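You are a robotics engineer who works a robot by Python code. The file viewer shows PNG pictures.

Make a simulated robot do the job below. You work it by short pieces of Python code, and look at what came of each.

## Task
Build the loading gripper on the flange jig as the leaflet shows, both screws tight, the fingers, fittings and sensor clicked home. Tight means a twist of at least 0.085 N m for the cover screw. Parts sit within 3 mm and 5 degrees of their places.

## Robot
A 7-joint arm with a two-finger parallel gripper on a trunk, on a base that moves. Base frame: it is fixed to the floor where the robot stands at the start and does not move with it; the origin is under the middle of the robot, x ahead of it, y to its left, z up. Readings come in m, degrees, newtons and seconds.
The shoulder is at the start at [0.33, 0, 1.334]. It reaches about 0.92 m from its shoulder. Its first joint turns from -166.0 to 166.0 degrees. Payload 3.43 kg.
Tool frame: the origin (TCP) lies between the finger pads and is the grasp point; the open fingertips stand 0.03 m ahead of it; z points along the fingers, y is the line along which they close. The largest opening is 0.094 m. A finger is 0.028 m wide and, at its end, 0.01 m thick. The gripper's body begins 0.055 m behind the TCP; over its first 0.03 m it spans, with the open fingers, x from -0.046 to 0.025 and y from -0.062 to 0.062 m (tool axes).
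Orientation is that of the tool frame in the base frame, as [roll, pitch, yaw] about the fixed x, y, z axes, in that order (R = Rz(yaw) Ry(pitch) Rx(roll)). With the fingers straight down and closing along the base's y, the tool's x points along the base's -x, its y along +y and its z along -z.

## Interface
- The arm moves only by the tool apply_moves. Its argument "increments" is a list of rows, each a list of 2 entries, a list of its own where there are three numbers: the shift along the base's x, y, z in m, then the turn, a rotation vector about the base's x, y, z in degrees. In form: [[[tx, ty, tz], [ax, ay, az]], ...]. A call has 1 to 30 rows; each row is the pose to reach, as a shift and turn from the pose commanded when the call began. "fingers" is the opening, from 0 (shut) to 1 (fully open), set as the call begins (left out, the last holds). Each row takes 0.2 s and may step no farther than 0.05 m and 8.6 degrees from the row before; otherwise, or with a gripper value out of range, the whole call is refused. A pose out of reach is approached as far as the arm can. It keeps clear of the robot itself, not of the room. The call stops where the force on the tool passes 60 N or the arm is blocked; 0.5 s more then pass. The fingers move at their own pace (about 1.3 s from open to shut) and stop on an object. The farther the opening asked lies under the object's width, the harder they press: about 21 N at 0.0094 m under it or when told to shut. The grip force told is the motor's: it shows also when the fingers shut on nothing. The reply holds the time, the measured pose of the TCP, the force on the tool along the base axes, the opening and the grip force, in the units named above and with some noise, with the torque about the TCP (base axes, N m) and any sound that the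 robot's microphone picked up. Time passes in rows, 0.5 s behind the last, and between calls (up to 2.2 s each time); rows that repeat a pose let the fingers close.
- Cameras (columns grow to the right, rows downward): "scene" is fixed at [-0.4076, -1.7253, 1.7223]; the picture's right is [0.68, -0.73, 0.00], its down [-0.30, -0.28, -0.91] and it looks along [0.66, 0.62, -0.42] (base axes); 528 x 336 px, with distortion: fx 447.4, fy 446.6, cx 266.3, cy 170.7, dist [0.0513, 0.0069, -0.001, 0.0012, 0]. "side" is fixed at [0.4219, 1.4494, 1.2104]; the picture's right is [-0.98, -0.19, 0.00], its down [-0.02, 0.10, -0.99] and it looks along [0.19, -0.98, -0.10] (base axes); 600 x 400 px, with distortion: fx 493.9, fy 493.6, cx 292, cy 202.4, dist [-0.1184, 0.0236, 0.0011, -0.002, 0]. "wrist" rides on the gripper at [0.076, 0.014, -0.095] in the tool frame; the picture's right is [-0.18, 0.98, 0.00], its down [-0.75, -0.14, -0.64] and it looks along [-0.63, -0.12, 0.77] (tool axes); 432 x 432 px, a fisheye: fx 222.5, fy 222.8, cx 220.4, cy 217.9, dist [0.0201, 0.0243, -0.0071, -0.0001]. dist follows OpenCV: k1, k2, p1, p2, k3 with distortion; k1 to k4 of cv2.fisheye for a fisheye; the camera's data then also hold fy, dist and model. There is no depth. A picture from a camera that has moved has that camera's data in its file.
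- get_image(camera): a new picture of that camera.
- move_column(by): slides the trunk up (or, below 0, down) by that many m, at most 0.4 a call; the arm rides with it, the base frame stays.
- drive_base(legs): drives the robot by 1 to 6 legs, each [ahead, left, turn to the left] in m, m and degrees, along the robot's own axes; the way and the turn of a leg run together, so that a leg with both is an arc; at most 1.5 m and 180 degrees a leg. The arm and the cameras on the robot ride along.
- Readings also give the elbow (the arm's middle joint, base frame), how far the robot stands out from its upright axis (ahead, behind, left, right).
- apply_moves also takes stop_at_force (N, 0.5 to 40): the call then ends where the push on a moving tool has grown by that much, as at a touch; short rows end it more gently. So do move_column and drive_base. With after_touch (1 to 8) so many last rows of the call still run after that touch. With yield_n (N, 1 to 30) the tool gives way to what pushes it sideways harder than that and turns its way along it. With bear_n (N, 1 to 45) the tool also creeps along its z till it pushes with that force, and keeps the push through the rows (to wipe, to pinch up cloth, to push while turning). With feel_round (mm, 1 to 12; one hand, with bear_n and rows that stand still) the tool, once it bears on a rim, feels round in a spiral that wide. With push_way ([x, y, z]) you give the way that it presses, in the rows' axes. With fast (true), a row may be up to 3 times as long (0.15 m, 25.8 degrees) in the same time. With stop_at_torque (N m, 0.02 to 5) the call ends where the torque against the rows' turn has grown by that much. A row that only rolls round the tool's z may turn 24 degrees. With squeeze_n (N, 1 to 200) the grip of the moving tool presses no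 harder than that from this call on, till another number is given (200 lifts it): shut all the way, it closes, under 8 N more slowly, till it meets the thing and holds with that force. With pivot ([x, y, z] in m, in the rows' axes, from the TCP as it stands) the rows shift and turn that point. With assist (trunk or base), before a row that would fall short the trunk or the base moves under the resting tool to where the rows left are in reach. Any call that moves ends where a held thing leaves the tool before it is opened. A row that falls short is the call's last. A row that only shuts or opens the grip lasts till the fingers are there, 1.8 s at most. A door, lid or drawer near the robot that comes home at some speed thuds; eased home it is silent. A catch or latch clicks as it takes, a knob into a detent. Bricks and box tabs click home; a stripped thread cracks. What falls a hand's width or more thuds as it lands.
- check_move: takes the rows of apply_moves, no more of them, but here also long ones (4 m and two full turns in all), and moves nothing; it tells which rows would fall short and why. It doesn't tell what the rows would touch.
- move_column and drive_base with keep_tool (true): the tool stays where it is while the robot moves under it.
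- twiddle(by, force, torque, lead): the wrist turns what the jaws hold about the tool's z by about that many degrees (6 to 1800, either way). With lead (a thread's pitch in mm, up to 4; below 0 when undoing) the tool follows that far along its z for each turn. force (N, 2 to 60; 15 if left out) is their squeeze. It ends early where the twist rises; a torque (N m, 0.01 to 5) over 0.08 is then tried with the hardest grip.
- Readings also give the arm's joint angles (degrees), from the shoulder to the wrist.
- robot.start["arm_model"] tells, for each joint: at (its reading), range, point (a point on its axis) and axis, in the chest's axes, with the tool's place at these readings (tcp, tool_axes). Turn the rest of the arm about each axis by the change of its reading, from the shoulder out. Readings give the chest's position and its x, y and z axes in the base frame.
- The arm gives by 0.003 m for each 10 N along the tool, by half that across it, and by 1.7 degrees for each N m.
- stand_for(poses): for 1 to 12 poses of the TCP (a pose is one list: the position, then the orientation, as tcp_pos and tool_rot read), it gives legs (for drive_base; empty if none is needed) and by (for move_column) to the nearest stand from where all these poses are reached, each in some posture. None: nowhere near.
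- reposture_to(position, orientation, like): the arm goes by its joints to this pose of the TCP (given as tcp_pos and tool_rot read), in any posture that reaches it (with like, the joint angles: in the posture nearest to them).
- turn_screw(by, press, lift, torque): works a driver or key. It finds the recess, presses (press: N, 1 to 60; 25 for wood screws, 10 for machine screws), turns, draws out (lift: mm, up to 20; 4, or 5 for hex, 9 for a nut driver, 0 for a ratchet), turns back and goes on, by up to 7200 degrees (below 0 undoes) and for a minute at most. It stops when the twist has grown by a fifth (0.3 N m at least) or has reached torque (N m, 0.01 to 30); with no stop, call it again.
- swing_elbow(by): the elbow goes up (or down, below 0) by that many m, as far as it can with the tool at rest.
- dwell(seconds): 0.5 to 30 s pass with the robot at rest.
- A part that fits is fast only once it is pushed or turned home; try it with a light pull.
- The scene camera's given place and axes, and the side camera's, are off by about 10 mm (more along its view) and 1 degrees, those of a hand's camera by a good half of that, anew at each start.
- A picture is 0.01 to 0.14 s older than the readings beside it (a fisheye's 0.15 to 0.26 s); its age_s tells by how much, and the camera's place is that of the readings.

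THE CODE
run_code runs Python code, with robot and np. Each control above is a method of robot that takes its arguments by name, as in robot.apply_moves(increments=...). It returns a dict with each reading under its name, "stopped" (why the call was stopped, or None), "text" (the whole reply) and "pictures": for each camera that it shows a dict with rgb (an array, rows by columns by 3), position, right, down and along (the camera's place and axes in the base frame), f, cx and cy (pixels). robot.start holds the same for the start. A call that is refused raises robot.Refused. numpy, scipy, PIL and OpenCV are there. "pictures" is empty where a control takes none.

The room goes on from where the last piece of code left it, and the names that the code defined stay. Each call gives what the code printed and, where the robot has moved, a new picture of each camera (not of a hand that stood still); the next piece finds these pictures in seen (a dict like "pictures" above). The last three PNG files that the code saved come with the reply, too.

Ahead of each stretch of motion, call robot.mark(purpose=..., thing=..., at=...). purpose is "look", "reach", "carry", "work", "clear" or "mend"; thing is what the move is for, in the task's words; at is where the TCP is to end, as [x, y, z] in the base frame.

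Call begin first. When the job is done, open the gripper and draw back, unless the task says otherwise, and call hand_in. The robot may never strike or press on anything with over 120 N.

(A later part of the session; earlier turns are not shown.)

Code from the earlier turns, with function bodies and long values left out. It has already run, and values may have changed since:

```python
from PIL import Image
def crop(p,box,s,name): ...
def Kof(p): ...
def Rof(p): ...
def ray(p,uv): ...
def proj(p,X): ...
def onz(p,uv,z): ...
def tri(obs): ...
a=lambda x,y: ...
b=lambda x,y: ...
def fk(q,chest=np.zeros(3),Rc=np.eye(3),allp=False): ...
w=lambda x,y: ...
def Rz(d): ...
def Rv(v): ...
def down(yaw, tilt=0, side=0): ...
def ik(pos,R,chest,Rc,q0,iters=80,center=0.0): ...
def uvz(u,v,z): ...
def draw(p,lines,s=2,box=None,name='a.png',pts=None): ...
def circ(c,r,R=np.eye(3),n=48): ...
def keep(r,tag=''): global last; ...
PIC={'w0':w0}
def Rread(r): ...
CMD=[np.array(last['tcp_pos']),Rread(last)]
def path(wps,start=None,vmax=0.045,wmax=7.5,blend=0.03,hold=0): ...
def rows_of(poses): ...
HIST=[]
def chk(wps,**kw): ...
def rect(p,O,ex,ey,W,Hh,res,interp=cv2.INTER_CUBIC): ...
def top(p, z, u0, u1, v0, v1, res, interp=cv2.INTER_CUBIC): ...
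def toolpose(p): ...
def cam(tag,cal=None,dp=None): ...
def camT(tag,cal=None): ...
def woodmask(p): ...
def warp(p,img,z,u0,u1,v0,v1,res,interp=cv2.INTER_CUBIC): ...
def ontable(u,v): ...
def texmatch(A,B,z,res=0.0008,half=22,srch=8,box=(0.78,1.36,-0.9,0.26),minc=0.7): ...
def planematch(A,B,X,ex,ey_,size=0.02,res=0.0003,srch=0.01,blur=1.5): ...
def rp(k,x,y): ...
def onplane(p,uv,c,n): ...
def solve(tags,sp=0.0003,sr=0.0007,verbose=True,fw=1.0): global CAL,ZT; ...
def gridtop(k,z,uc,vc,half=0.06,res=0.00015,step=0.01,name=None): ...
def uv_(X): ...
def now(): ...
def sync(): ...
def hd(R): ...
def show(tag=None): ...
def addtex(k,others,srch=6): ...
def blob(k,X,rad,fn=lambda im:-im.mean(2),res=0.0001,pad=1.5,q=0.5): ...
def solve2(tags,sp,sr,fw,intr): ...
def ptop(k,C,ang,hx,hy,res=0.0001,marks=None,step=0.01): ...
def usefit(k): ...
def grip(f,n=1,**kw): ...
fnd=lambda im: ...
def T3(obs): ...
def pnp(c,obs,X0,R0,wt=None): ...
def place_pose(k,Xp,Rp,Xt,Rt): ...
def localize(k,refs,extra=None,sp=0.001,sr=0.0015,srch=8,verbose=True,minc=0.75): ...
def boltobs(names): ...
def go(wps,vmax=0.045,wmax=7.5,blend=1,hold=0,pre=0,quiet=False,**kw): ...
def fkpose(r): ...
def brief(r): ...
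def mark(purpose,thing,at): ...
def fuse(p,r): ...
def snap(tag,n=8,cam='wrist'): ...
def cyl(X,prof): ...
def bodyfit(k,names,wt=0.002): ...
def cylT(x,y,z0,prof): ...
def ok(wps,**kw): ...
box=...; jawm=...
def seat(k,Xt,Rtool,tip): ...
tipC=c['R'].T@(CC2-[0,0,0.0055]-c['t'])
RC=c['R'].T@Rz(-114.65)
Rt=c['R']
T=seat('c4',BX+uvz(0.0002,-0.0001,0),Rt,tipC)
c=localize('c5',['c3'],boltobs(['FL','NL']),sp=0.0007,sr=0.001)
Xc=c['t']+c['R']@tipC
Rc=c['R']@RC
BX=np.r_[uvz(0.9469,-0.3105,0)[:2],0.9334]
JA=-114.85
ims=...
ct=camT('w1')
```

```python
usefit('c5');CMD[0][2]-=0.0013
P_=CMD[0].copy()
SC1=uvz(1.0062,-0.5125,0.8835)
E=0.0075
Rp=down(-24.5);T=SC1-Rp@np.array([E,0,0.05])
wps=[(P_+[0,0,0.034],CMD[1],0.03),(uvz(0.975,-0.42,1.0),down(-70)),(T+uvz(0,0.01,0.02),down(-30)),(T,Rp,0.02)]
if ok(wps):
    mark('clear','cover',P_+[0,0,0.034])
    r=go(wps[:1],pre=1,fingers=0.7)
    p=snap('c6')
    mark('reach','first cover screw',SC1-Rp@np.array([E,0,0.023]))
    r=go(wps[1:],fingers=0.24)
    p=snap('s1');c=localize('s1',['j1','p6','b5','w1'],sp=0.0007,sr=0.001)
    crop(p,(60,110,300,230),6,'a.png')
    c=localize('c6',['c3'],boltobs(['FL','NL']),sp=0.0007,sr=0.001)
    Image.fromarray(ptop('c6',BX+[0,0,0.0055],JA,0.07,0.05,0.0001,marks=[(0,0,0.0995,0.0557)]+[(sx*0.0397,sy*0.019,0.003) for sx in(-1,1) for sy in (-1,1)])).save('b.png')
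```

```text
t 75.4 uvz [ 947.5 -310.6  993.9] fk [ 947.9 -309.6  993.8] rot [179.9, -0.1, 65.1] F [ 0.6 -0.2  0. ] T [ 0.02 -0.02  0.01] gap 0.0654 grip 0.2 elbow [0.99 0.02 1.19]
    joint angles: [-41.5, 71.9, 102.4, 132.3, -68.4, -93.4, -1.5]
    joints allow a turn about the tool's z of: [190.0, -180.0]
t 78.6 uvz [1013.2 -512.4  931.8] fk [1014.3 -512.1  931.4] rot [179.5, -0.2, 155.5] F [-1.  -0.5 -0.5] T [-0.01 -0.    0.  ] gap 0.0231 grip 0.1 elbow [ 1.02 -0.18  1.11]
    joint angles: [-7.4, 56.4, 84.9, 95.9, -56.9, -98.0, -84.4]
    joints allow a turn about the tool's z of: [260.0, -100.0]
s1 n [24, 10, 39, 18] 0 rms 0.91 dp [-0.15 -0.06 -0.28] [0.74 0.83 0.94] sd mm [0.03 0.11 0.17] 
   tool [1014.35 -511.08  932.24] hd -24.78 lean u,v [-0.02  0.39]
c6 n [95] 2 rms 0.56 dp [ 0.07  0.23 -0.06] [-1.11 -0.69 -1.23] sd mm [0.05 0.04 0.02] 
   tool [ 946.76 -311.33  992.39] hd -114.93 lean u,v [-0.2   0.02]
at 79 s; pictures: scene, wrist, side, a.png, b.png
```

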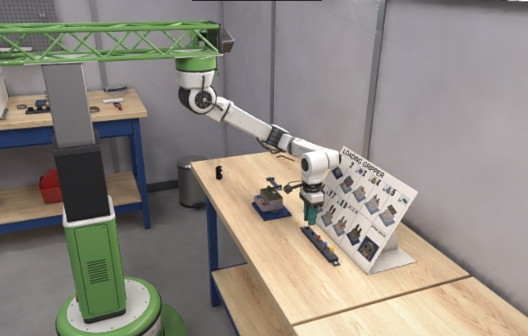

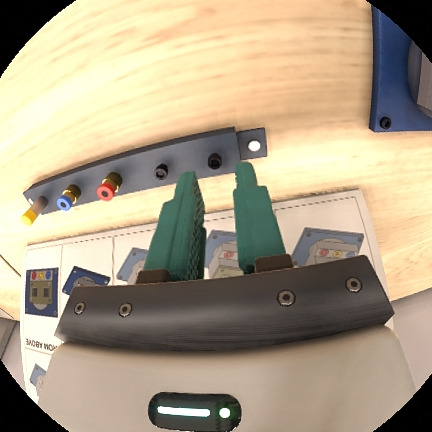

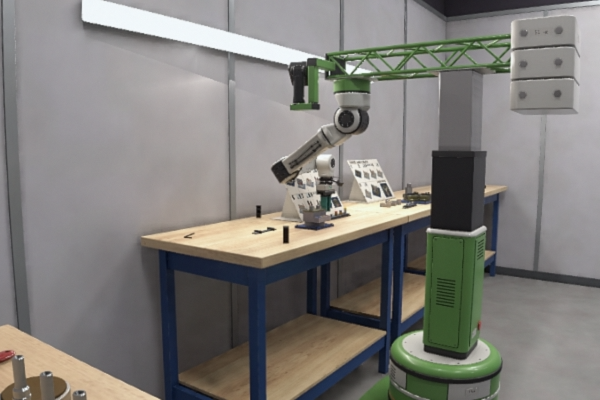

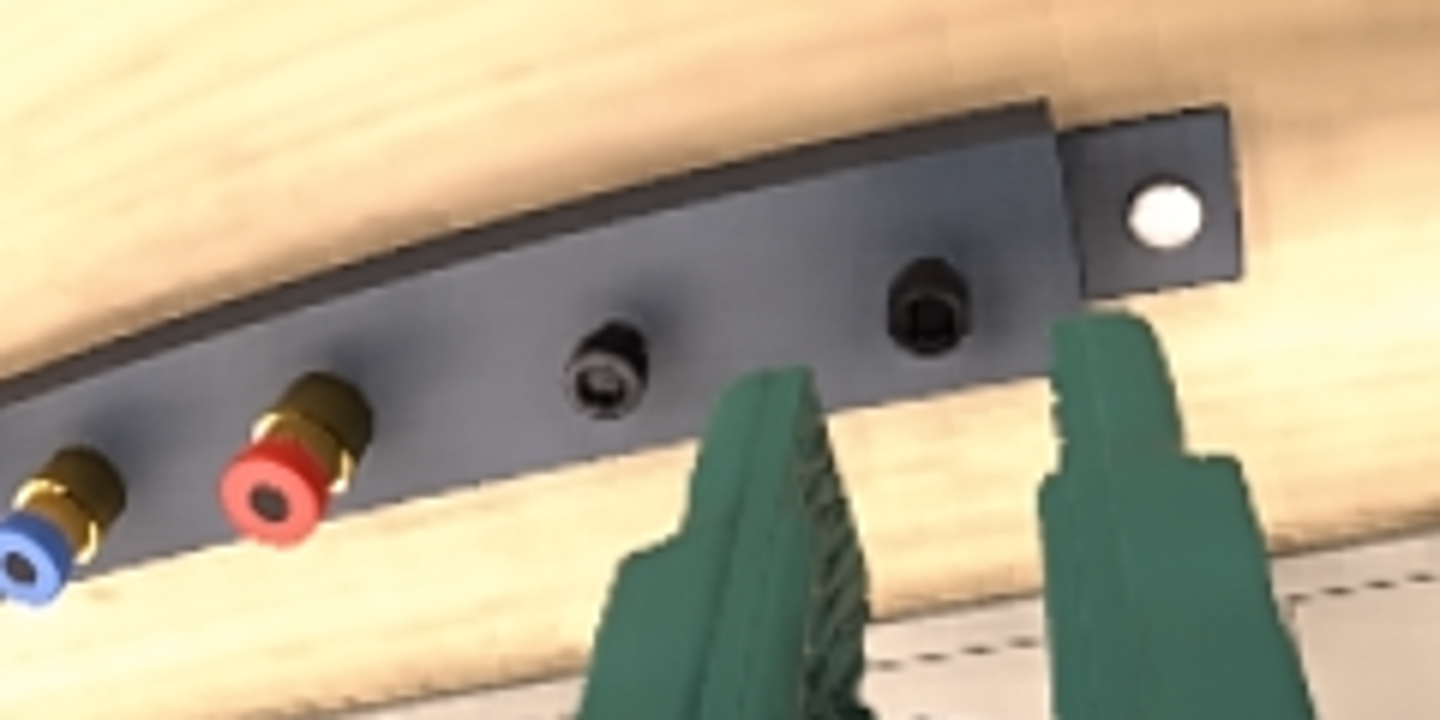

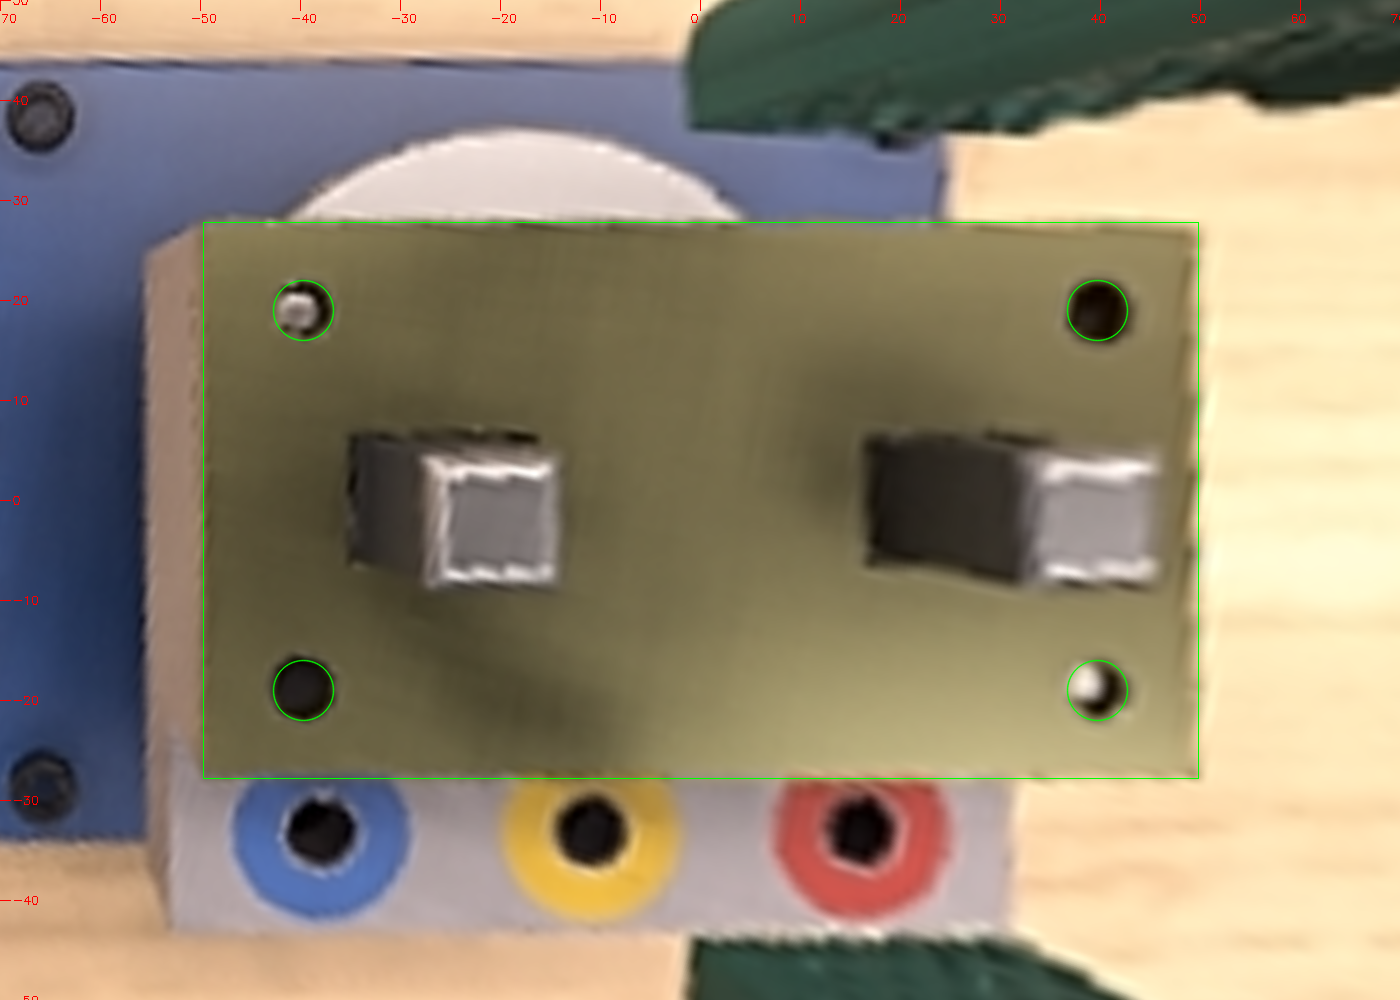

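```python
ims=[np.hstack([ptop(k,uvz(1.0062,-0.533,z),-114.5,0.035,0.015,0.0001,marks=[(-0.0205,0,0.0044),(0.0205,0,0.0044)],step=0.005) for k in ('s1','j1')]) for z in (0.882,0.884,0.886)]
Image.fromarray((np.clip(np.vstack(ims)/255.*1.3,0,1)**0.7*255).astype(np.uint8)).save('a.png')
def clearance(e,g,delta,post=(-13.7,-19.0),hs=5.8):
    # fingers (mm) about the screw axis; +x toward the post's near corner, turned by delta
    a0=np.arctan2(post[1]+hs,post[0]+hs)+np.radians(delta);Rm=np.array([[np.cos(a0),-np.sin(a0)],[np.sin(a0),np.cos(a0)]])
    xs=np.linspace(-14-e,14-e,57);ys=np.linspace(g/2,g/2+10,21);P=np.array([(x,s*y) for x in xs for y in ys for s in (-1,1)])@Rm.T
    d=np.maximum(np.abs(P-post)-hs,0);return np.hypot(d[:,0],d[:,1]).min()
for e in (0,6,7.5,9):
    print(e,[(d,round(clearance(e,15,d),1)) for d in (-70,-60,-50,-40,-20,0,20,40,50,60,70)])
```

```text
0 [(-70, np.float64(0.0)), (-60, np.float64(0.0)), (-50, np.float64(0.0)), (-40, np.float64(0.0)), (-20, np.float64(1.8)), (0, np.float64(5.0)), (20, np.float64(0.9)), (40, np.float64(0.0)), (50, np.float64(0.0)), (60, np.float64(0.0)), (70, np.float64(0.0))]
6 [(-70, np.float64(0.0)), (-60, np.float64(0.0)), (-50, np.float64(1.9)), (-40, np.float64(3.8)), (-20, np.float64(6.8)), (0, np.float64(10.2)), (20, np.float64(6.8)), (40, np.float64(2.5)), (50, np.float64(0.0)), (60, np.float64(0.0)), (70, np.float64(0.0))]
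7.5 [(-70, np.float64(0.0)), (-60, np.float64(1.1)), (-50, np.float64(3.4)), (-40, np.float64(5.3)), (-20, np.float64(8.3)), (0, np.float64(11.5)), (20, np.float64(8.2)), (40, np.float64(4.0)), (50, np.float64(1.3)), (60, np.float64(0.0)), (70, np.float64(0.0))]
9 [(-70, np.float64(0.0)), (-60, np.float64(2.6)), (-50, np.float64(4.9)), (-40, np.float64(6.8)), (-20, np.float64(9.7)), (0, np.float64(12.8)), (20, np.float64(9.7)), (40, np.float64(5.5)), (50, np.float64(2.7)), (60, np.float64(0.3)), (70, np.float64(0.0))]
at 79 s; pictures: a.png
```

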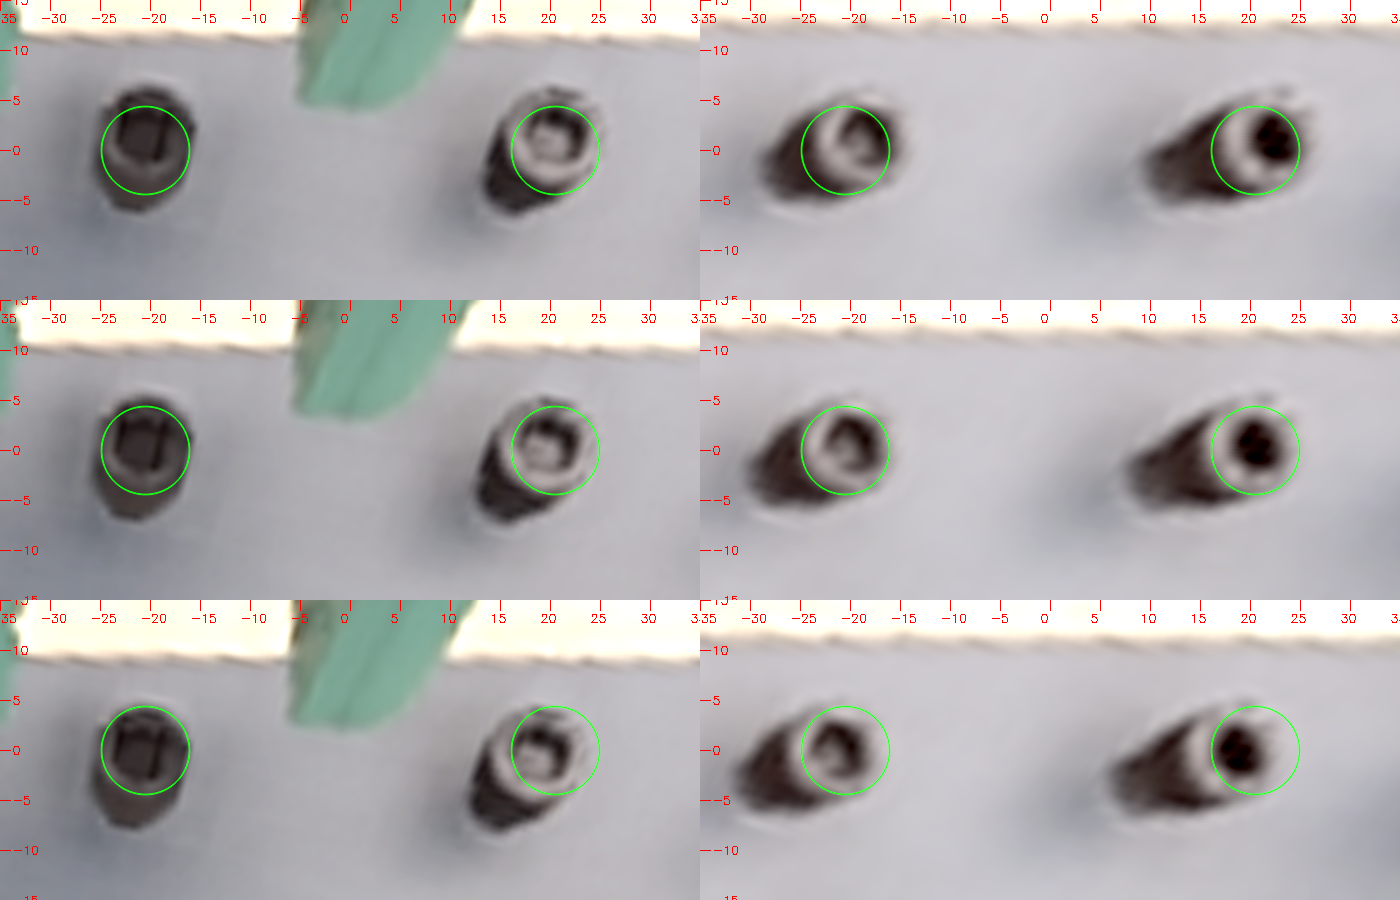

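```python
SC1=uvz(1.0064,-0.5123,0.8852);SC2=uvz(1.0064,-0.5523,0.8852)
E=0.009
usefit('s1');Rp=down(-24.6)
G=SC1-Rp@np.array([E,0,0.0296-0.0072])
print(uv_(G-CMD[0])*1000)
r=go([(G+[0,0,0.012],Rp,0.012),(G,Rp,0.008)])
r=grip(0.0)
p=snap('s2');c=localize('s2',['s1'],sp=0.0007,sr=0.001)
hS=c['R'].T@(SC1-c['t']);print('head top in tool',hS*1000)
def screwT(h,L=0.016): return [circ(h+[0,0,z],r_) for z,r_ in ((0,0.0044),(0.0052,0.0044),(0.0052+L,0.0025))]
draw(camT('s2'),screwT(hS),14,(185,135,245,200),'a.png');
```

```text
[  1.0497  -1.2315 -24.6369]
t 80.0 uvz [1016.5 -514.6  906.3] fk [1015.  -513.2  906.7] rot [-180.0, 0.0, 155.8] F [ 0.  -0.1 -0.5] T [0.03 0.01 0.  ] gap 0.0231 grip 0.2 elbow [ 1.01 -0.18  1.1 ]
    joint angles: [-7.8, 55.1, 86.9, 93.9, -55.3, -94.8, -83.5]
    joints allow a turn about the tool's z of: [260.0, -110.0]
t 80.8 uvz [1014.4 -512.9  908.2] fk [1014.6 -512.6  907.4] rot [-180.0, 0.0, 155.8] F [ 0.1 -0.5  1.3] T [-0.01 -0.02  0.03] gap 0.0086 grip 20.4 elbow [ 1.01 -0.18  1.11]
    mean force: [-0.43, 0.19, 0.3]
    joint angles: [-7.9, 55.1, 86.9, 94.1, -55.3, -94.9, -83.6]
    joints allow a turn about the tool's z of: [260.0, -110.0]
s2 n [42] 0 rms 1.48 dp [ 0.01  0.03 -0.08] [-0.25 -0.03 -0.57] sd mm [0.03 0.07 0.1 ] 
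   tool [1014.44 -512.96  906.92] hd -24.35 lean u,v [-0.05  0.02]
head top in tool [ 8.0229  0.6775 21.7294]
at 81 s; pictures: scene, wrist, side, a.png
```

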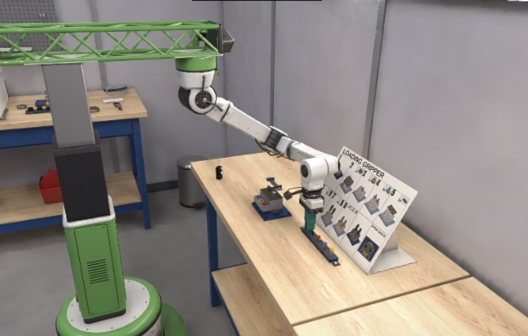

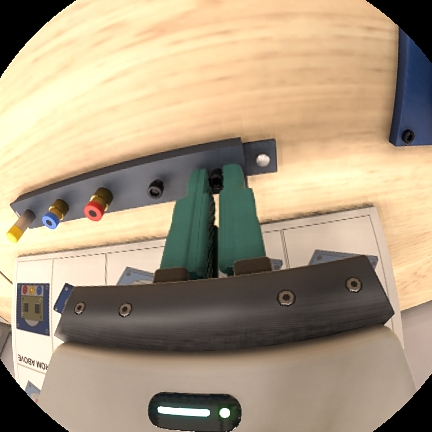

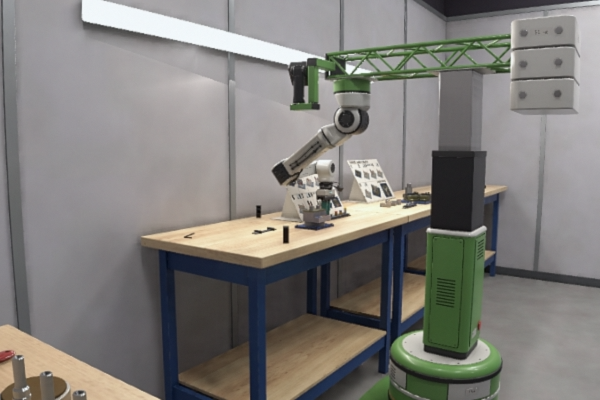

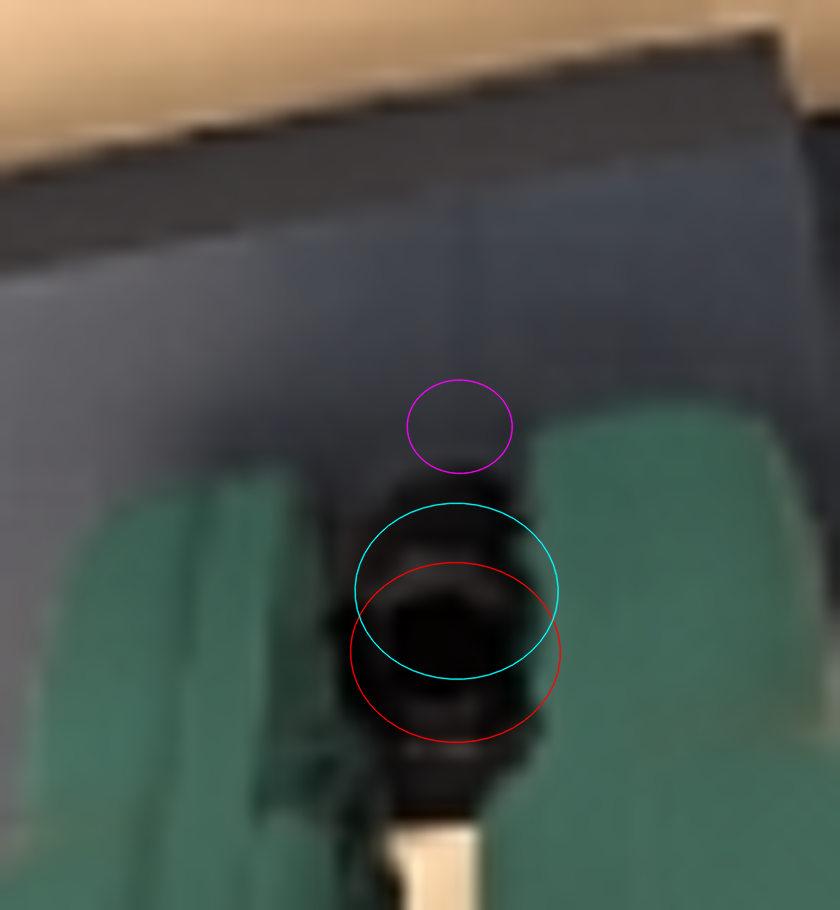

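```python
hS=np.array([0.0083,-0.0001,0.0217])
H2_=BX+Rz(JA)@np.array([0.0397,0.0189,0.0055]);H1_=BX+Rz(JA)@np.array([-0.0397,-0.0189,0.0055])
dA=Rz(JA)@np.array([-0.0079,-0.0132,0]);HD0=np.degrees(np.arctan2(-dA[1],-dA[0]));print(HD0,uv_(H2_))
usefit('s2')
Ri=down(HD0+46);T=H2_-Ri@(hS+[0,0,0.029])
wps=[(CMD[0]+[0,0,0.028],CMD[1],0.015),(uvz(1.0,-0.46,0.985),down(-19)),(T+uvz(0.004,-0.02,0.008),down(HD0+45)),(T,Ri,0.015)]
if ok(wps):
    mark('carry','first cover screw',H2_-Ri@(hS+[0,0,0.010]))
    r=go(wps)
    p=snap('s3');c=localize('s3',['p6','j1','b5','s1'],sp=0.0007,sr=0.001)
    i1=draw(camT('s3'),screwT(hS),12,(180,125,250,200),None);i2=draw(c,[circ(H2_,0.003),circ(H1_,0.003)],4,(150,50,375,275),None)
    Image.fromarray(np.hstack([i1,i2])).save('a.png')
```

```text
-55.74988166498701 [ 0.9656 -0.3503  0.9389]
t 83.1 uvz [ 971.9 -347.7  990.7] fk [ 973.1 -347.   991.2] rot [-180.0, 0.2, 170.3] F [ 0.6  0.7 -0.4] T [ 0.01 -0.02 -0.01] gap 0.0086 grip 21.3 elbow [ 1.   -0.02  1.17]
    joint angles: [-35.6, 66.8, 97.0, 125.5, -66.9, -98.0, -104.2]
    joints allow a turn about the tool's z of: [290.0, -80.0]
s3 n [78, 42, 31, 9] 0 rms 0.88 dp [-0.13  0.02 -0.02] [-0.14  0.17  0.  ] sd mm [0.03 0.06 0.04] 
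   tool [ 972.24 -347.38  990.85] hd -9.76 lean u,v [ 0.18 -0.07]
at 83 s; pictures: scene, wrist, side, a.png
```

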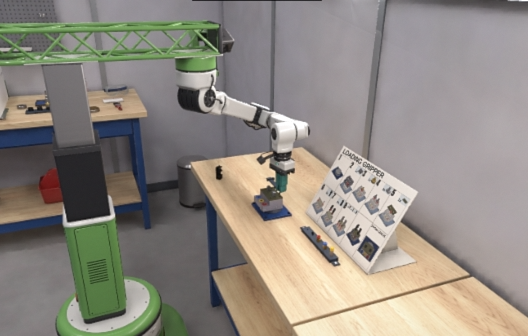

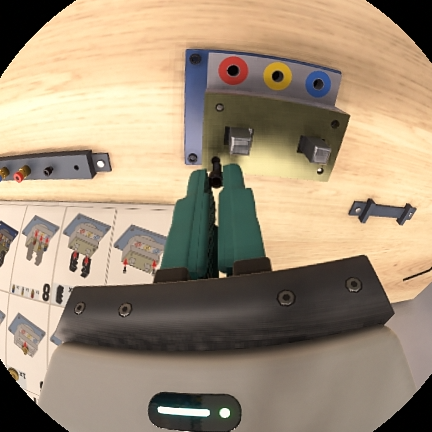

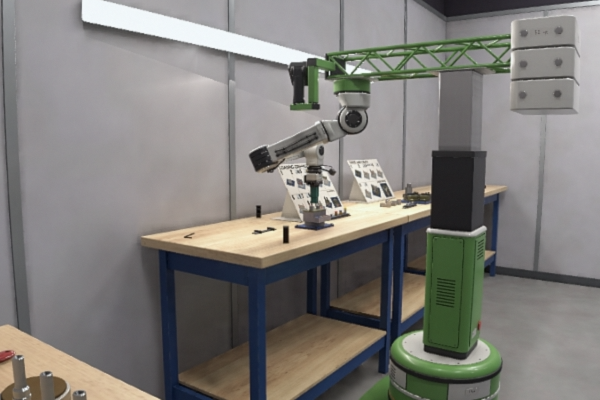

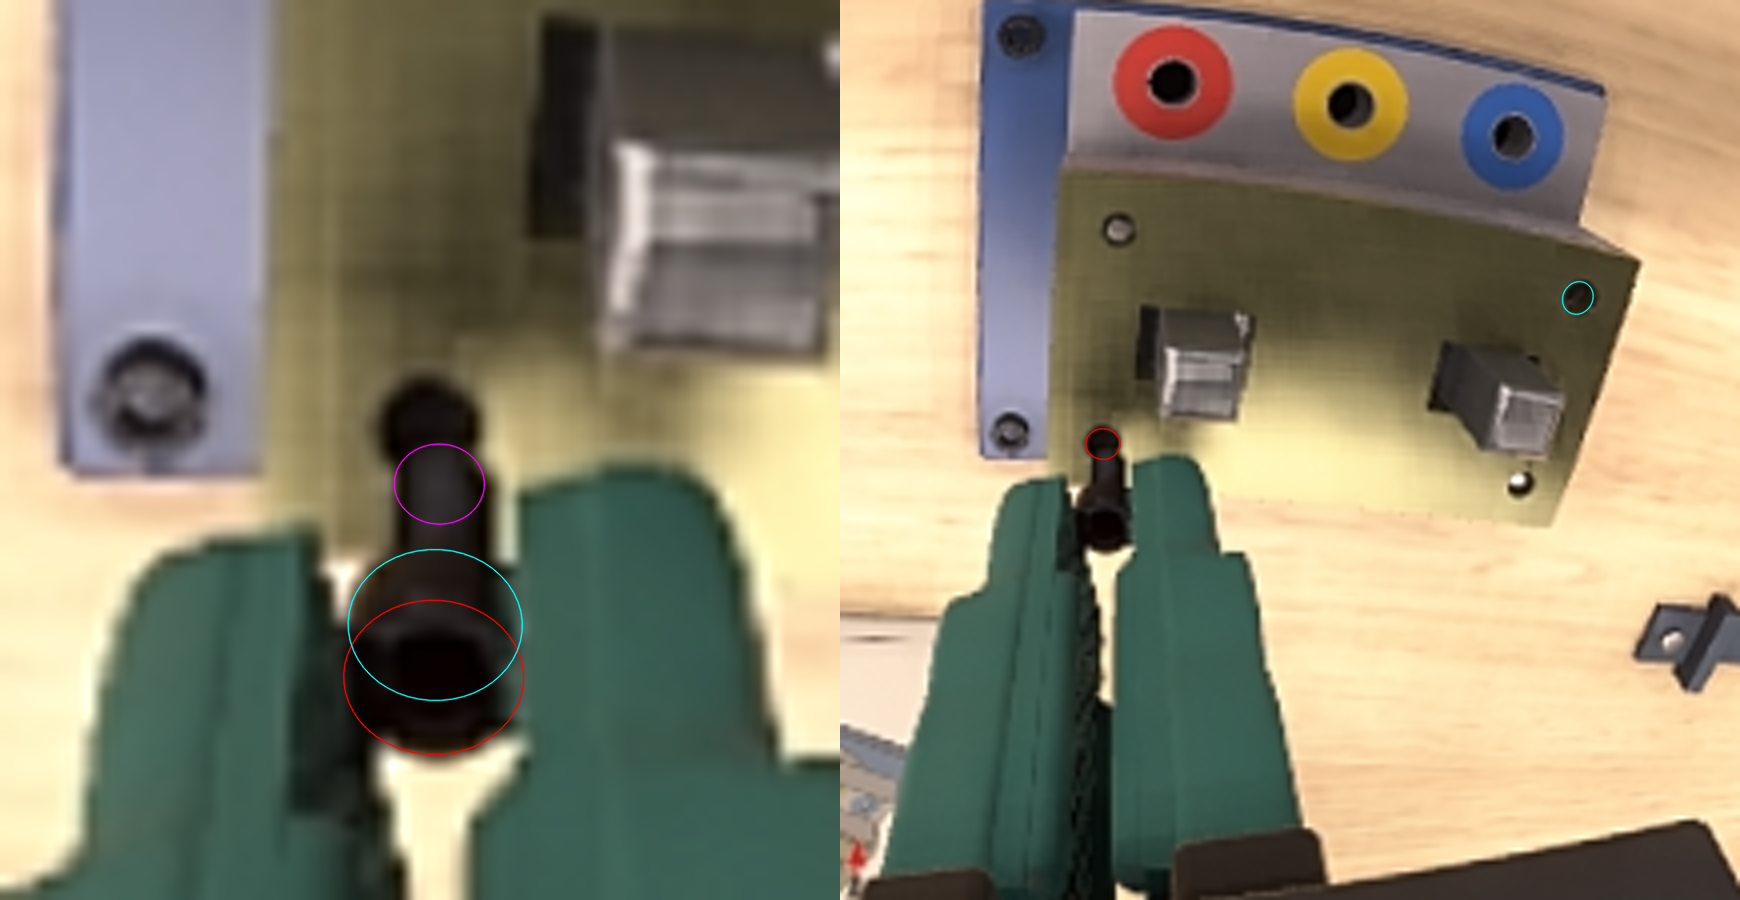

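```python
p=snap('s3',24);c=localize('s3',['p6','j1','b5','s1'],sp=0.0007,sr=0.001)
def enh(q,gain=3,gam=0.7):
    q=dict(q);q['rgb']=(np.clip(q['rgb']/255.*gain,0,1)**gam*255).astype(np.uint8);return q
hS=np.array([0.0080,0.0001,0.0217])
i0=draw(enh(camT('s3')),[],20,(200,150,235,195),None)
i1=draw(enh(camT('s3')),screwT(hS,0.014)+[(circ(H2_,0.0032)-c['t'])@c['R']],20,(200,150,235,195),None)
Image.fromarray(np.hstack([i0,i1])).save('a.png')
print('hole in tool',c['R'].T@(H2_-c['t'])*1000)
```

```text
s3 n [77, 37, 28, 6] 0 rms 0.75 dp [-0.12  0.03 -0.02] [-0.15  0.13  0.05] sd mm [0.03 0.06 0.04] 
   tool [ 972.24 -347.42  990.89] hd -9.76 lean u,v [ 0.17 -0.06]
hole in tool [ 7.3344 -0.999  51.9737]
at 83 s; pictures: a.png
```

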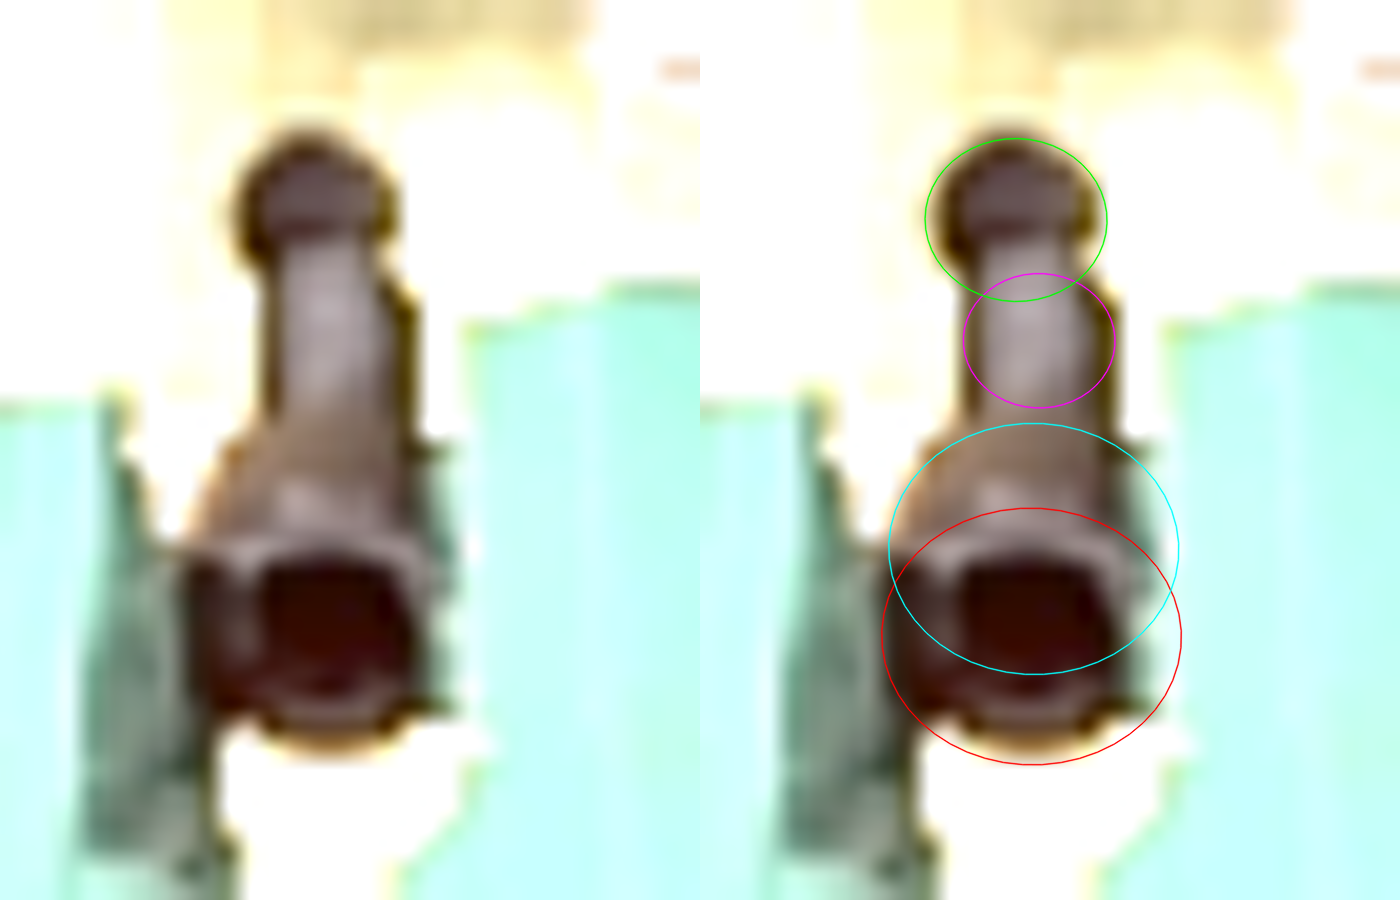

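```python
hS=np.array([0.0082,0.0001,0.0217]);LS=0.0212
c=cam('s3');Ri=c['R']
T=seat('s3',H2_,Ri,hS+[0,0,LS])     # tip at the hole's mouth
r=go([(T+[0,0,0.004],Ri,0.002),(T-[0,0,0.0135],Ri,0.003)],stop_at_force=4)
p=snap('s4');c=localize('s4',['s3'],sp=0.0007,sr=0.001)
print('hole in tool',c['R'].T@(H2_-c['t'])*1000)
draw(enh(camT('s4'),2),screwT(hS,0.016)+[(circ(H2_,0.0032)-c['t'])@c['R']],16,(190,140,245,200),'a.png');
```

```text
shift mm [ 1.14 -0.85 -9.07] turn [0. 0. 0.]
t 85.6 uvz [ 974.5 -348.5  970.3] fk [ 974.3 -348.3  970.6] rot [-180.0, 0.1, 170.3] F [-0.3  0.2  1.2] T [-0.02  0.01  0.  ] gap 0.0086 grip 20.6 elbow [ 1.   -0.02  1.16]
    joint angles: [-36.0, 65.8, 99.8, 123.9, -64.4, -95.8, -103.1]
    joints allow a turn about the tool's z of: [290.0, -80.0]
    stopped in row 10: the force on the tool changed by as much as was asked; the commanded pose now lies on the row's line, as far along as the tool got
s4 n [99] 0 rms 0.66 dp [-0.06  0.1   0.04] [0.09 0.2  0.08] sd mm [0.03 0.05 0.04] 
   tool [ 974.18 -348.31  970.42] hd -9.72 lean u,v [ 0.14 -0.03]
hole in tool [ 8.9168  0.2978 31.4954]
at 86 s; pictures: scene, wrist, side, a.png
```

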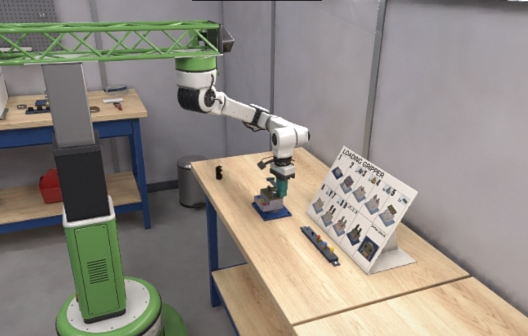

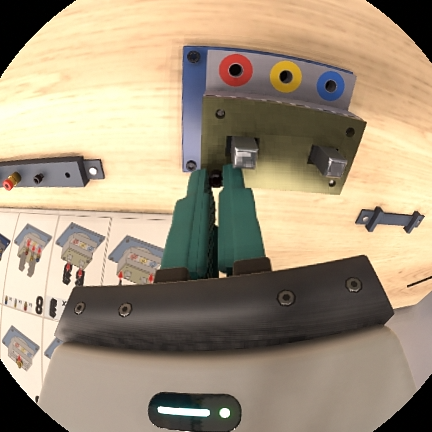

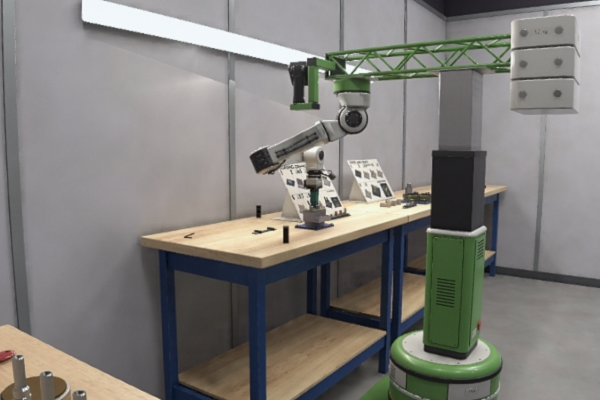

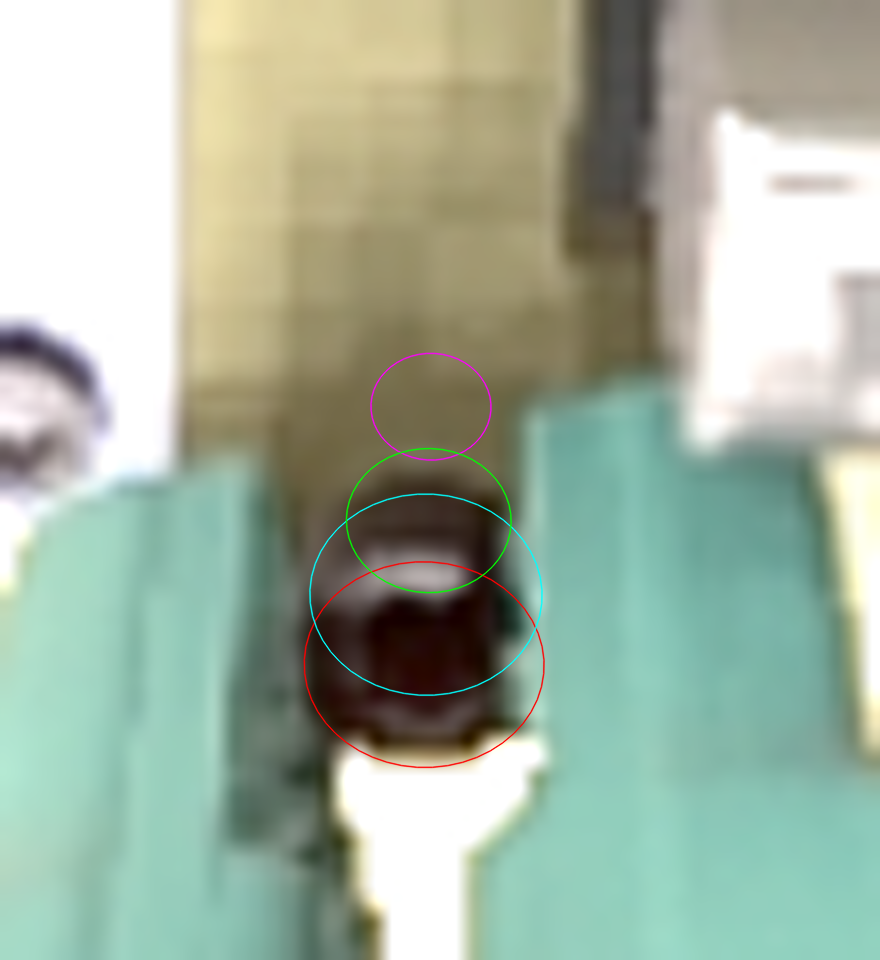

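```python
def arc(piv,a,step,dz=0.0):
    """rows that turn the commanded pose by a degrees about the upright through piv (tool axes)"""
    p0,R0=CMD;C=p0+R0@piv
    n=int(np.ceil(abs(a)/step+0.6));w_=np.ones(n)
    if n>2: w_[0]=w_[-1]=0.7
    f=np.cumsum(w_)/w_.sum()
    return [(C+Rz(a*s)@(p0-C)+[0,0,dz*min(1,s*3)],Rz(a*s)@R0) for s in f]
def run(poses,quiet=False,**kw):
    r=robot.apply_moves(increments=rows_of(poses),**kw);keep(r)
    if r['stopped'] is None and 'short' not in r['text']: CMD[0],CMD[1]=poses[-1][0].copy(),poses[-1][1].copy()
    else: CMD[0],CMD[1]=fkpose(r)
    HIST.append((CMD[0].copy(),CMD[1].copy(),{k:v for k,v in r.items() if k!='pictures'}))
    if not quiet: brief(r)
    return r
def twist(r,piv):
    R=Rread(r);return (np.array(r['ft_torque'])-np.cross(R@piv,r['force']))[2]
usefit('s4')
PIV=np.array([0.0087,0.0001,0.024])
mark('work','first cover screw',CMD[0])
r=run(arc(PIV,-102,8.4,dz=-0.0004),stop_at_torque=0.12);print('twist',twist(r,PIV))
p=snap('s5');c=localize('s5',['s3','c6','ja4','p6'],sp=0.0007,sr=0.001)
print('hole in tool',c['R'].T@(H2_-c['t'])*1000)
draw(enh(camT('s5'),2),screwT(hS,0.016)+[(circ(H2_,0.0032)-c['t'])@c['R']],12,(175,130,255,205),'a.png');
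```

```text
t 88.7 uvz [ 967.9 -358.   969.9] fk [ 966.4 -358.8  971.6] rot [180.0, 0.0, 68.1] F [ 0.5  3.  -1.6] T [0.03 0.01 0.02] gap 0.0086 grip 20.8 elbow [ 1.04 -0.04  1.24]
    joint angles: [-28.5, 81.0, 108.5, 123.6, -71.9, -79.9, -10.5]
    joints allow a turn about the tool's z of: [190.0, -180.0]
twist 0.025314846937628553
s5 n [7, 48, 68, 32] 0 rms 0.98 dp [0.69 0.1  0.35] [-0.18 -0.93 -0.98] sd mm [0.04 0.04 0.01] 
   tool [ 966.94 -359.45  969.64] hd -111.5 lean u,v [-0.29  0.51]
hole in tool [ 8.9174 -0.7558 30.8236]
at 89 s; pictures: scene, wrist, side, a.png
```

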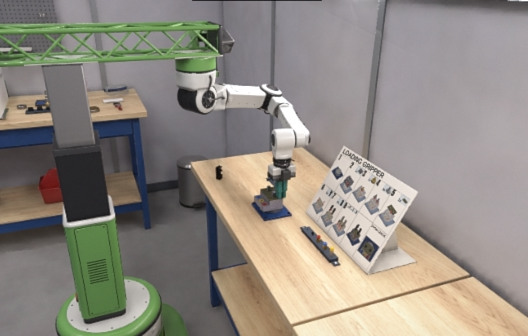

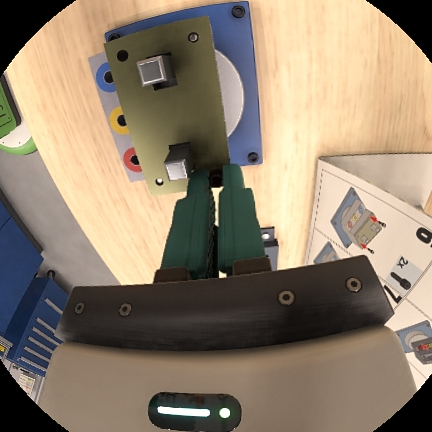

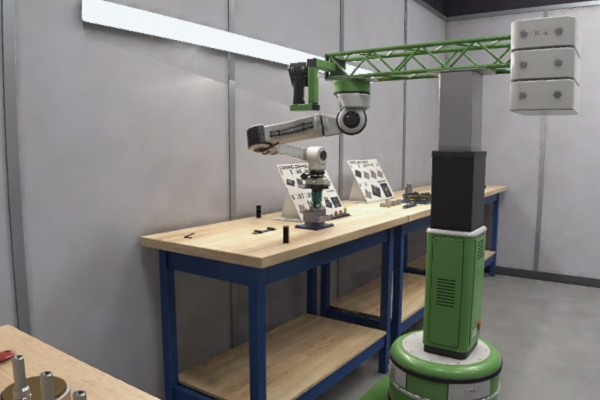

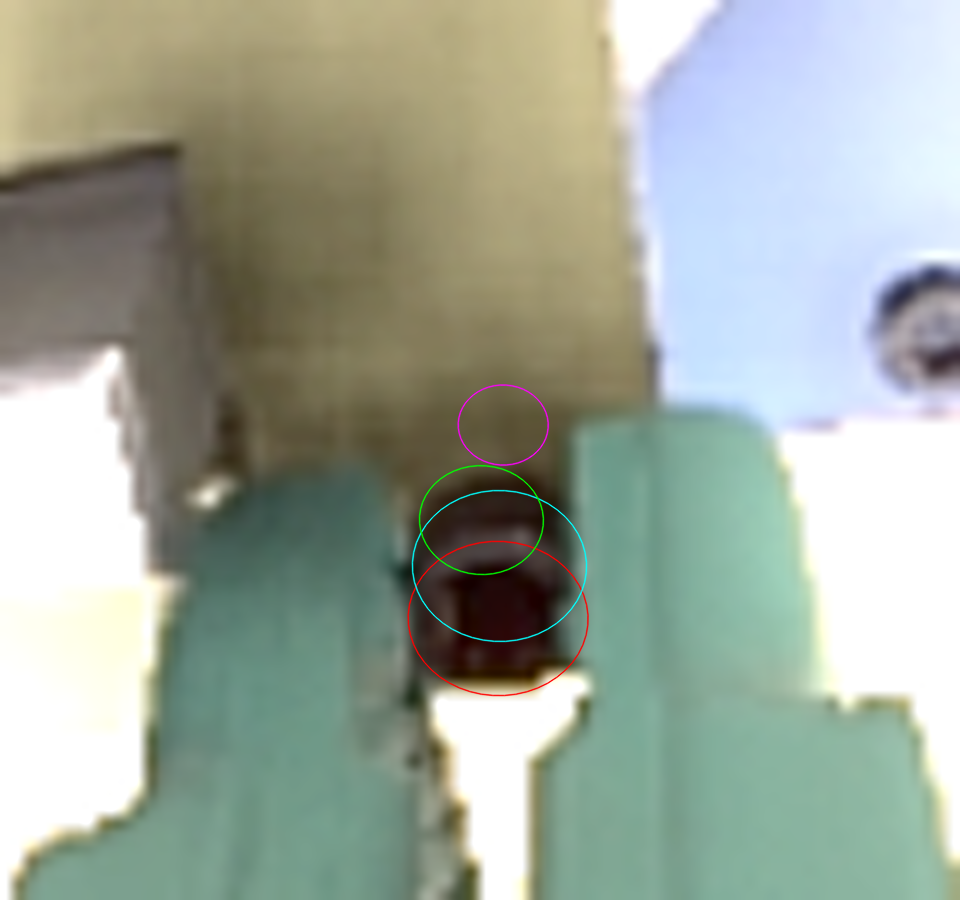

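```python
def headfit(k,Hc,show=None):
    """height of the screw head's top over the cover, from the head's far and near outline"""
    c=cam(k);out=[]
    ims=[draw(enh(c,2),[circ(Hc+[0,0,h],0.0044)],12,(190,145,245,200),None) for h in (show or (0.009,0.007))]
    return np.hstack(ims)
TURNED=102
def stroke(piv,a=102,step=17,lim=0.10,tag=None,dz=0.0):
    global TURNED
    still=[(CMD[0].copy(),CMD[1].copy())]
    r=run(still+arc(piv,a,step,dz),quiet=True,fingers=0.15,fast=True)
    f0=np.round(uv_(r['force']),1)
    if r['stopped']: brief(r);return r
    if tag: snap(tag)
    h0=hd(fkpose(r)[1]);still=[(CMD[0].copy(),CMD[1].copy())]
    r=run(still+arc(piv,-a,step),quiet=True,fingers=0.0,fast=True,stop_at_torque=lim)
    d=(h0-hd(fkpose(r)[1]))%360;TURNED+=d
    print('t',r['time_s'],'open F',f0,'| turned',round(d),'sum',round(TURNED),'F',np.round(uv_(r['force']),1),'Tz',r['ft_torque'][2],'twist',round(twist(r,piv),3),'gap',r['finger_gap'],'z',round(fkpose(r)[0][2]*1000,1),r['stopped'],[l for l in r['text'].split('\n') if 'sound' in l or 'hear' in l])
    return r
r=stroke(PIV,tag='s6')
if not r['stopped']: r=stroke(PIV,tag='s7')
for k in ('s6','s7'):
    if k in PIC: c=localize(k,['s3'],sp=0.0007,sr=0.002);print('hole in tool',c['R'].T@(H2_-c['t'])*1000)
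Image.fromarray(np.vstack([headfit(k,H2_) for k in ('s6','s7') if k in PIC])).save('a.png')
```

```text
t 93.7 open F [-0.3 -0.   0.2] | turned 102 sum 204 F [0.5 1.1 0.7] Tz 0.0 twist 0.005 gap 0.0091 z 969.8 None []
t 98.7 open F [-0.2  0.5  0.8] | turned 102 sum 307 F [ 0.3  4.5 -0.3] Tz 0.03 twist 0.034 gap 0.0087 z 969.7 None []
s6 n [92] 0 rms 0.89 dp [-0.23  0.25 -0.62] [ 0.33  0.43 -0.42] sd mm [0.03 0.06 0.04] 
   tool [ 974.78 -349.34  969.89] hd -10.21 lean u,v [-0.14 -0.14]
hole in tool [ 9.0879  1.3879 31.0135]
s7 n [95] 0 rms 0.75 dp [ 0.03 -0.01 -0.61] [ 0.77 -0.98  0.7 ] sd mm [0.03 0.06 0.04] 
   tool [ 974.36 -349.18  970.43] hd -10.25 lean u,v [-0.01  0.03]
hole in tool [ 8.8136  1.0507 31.5352]
at 99 s; pictures: scene, wrist, side, a.png
```

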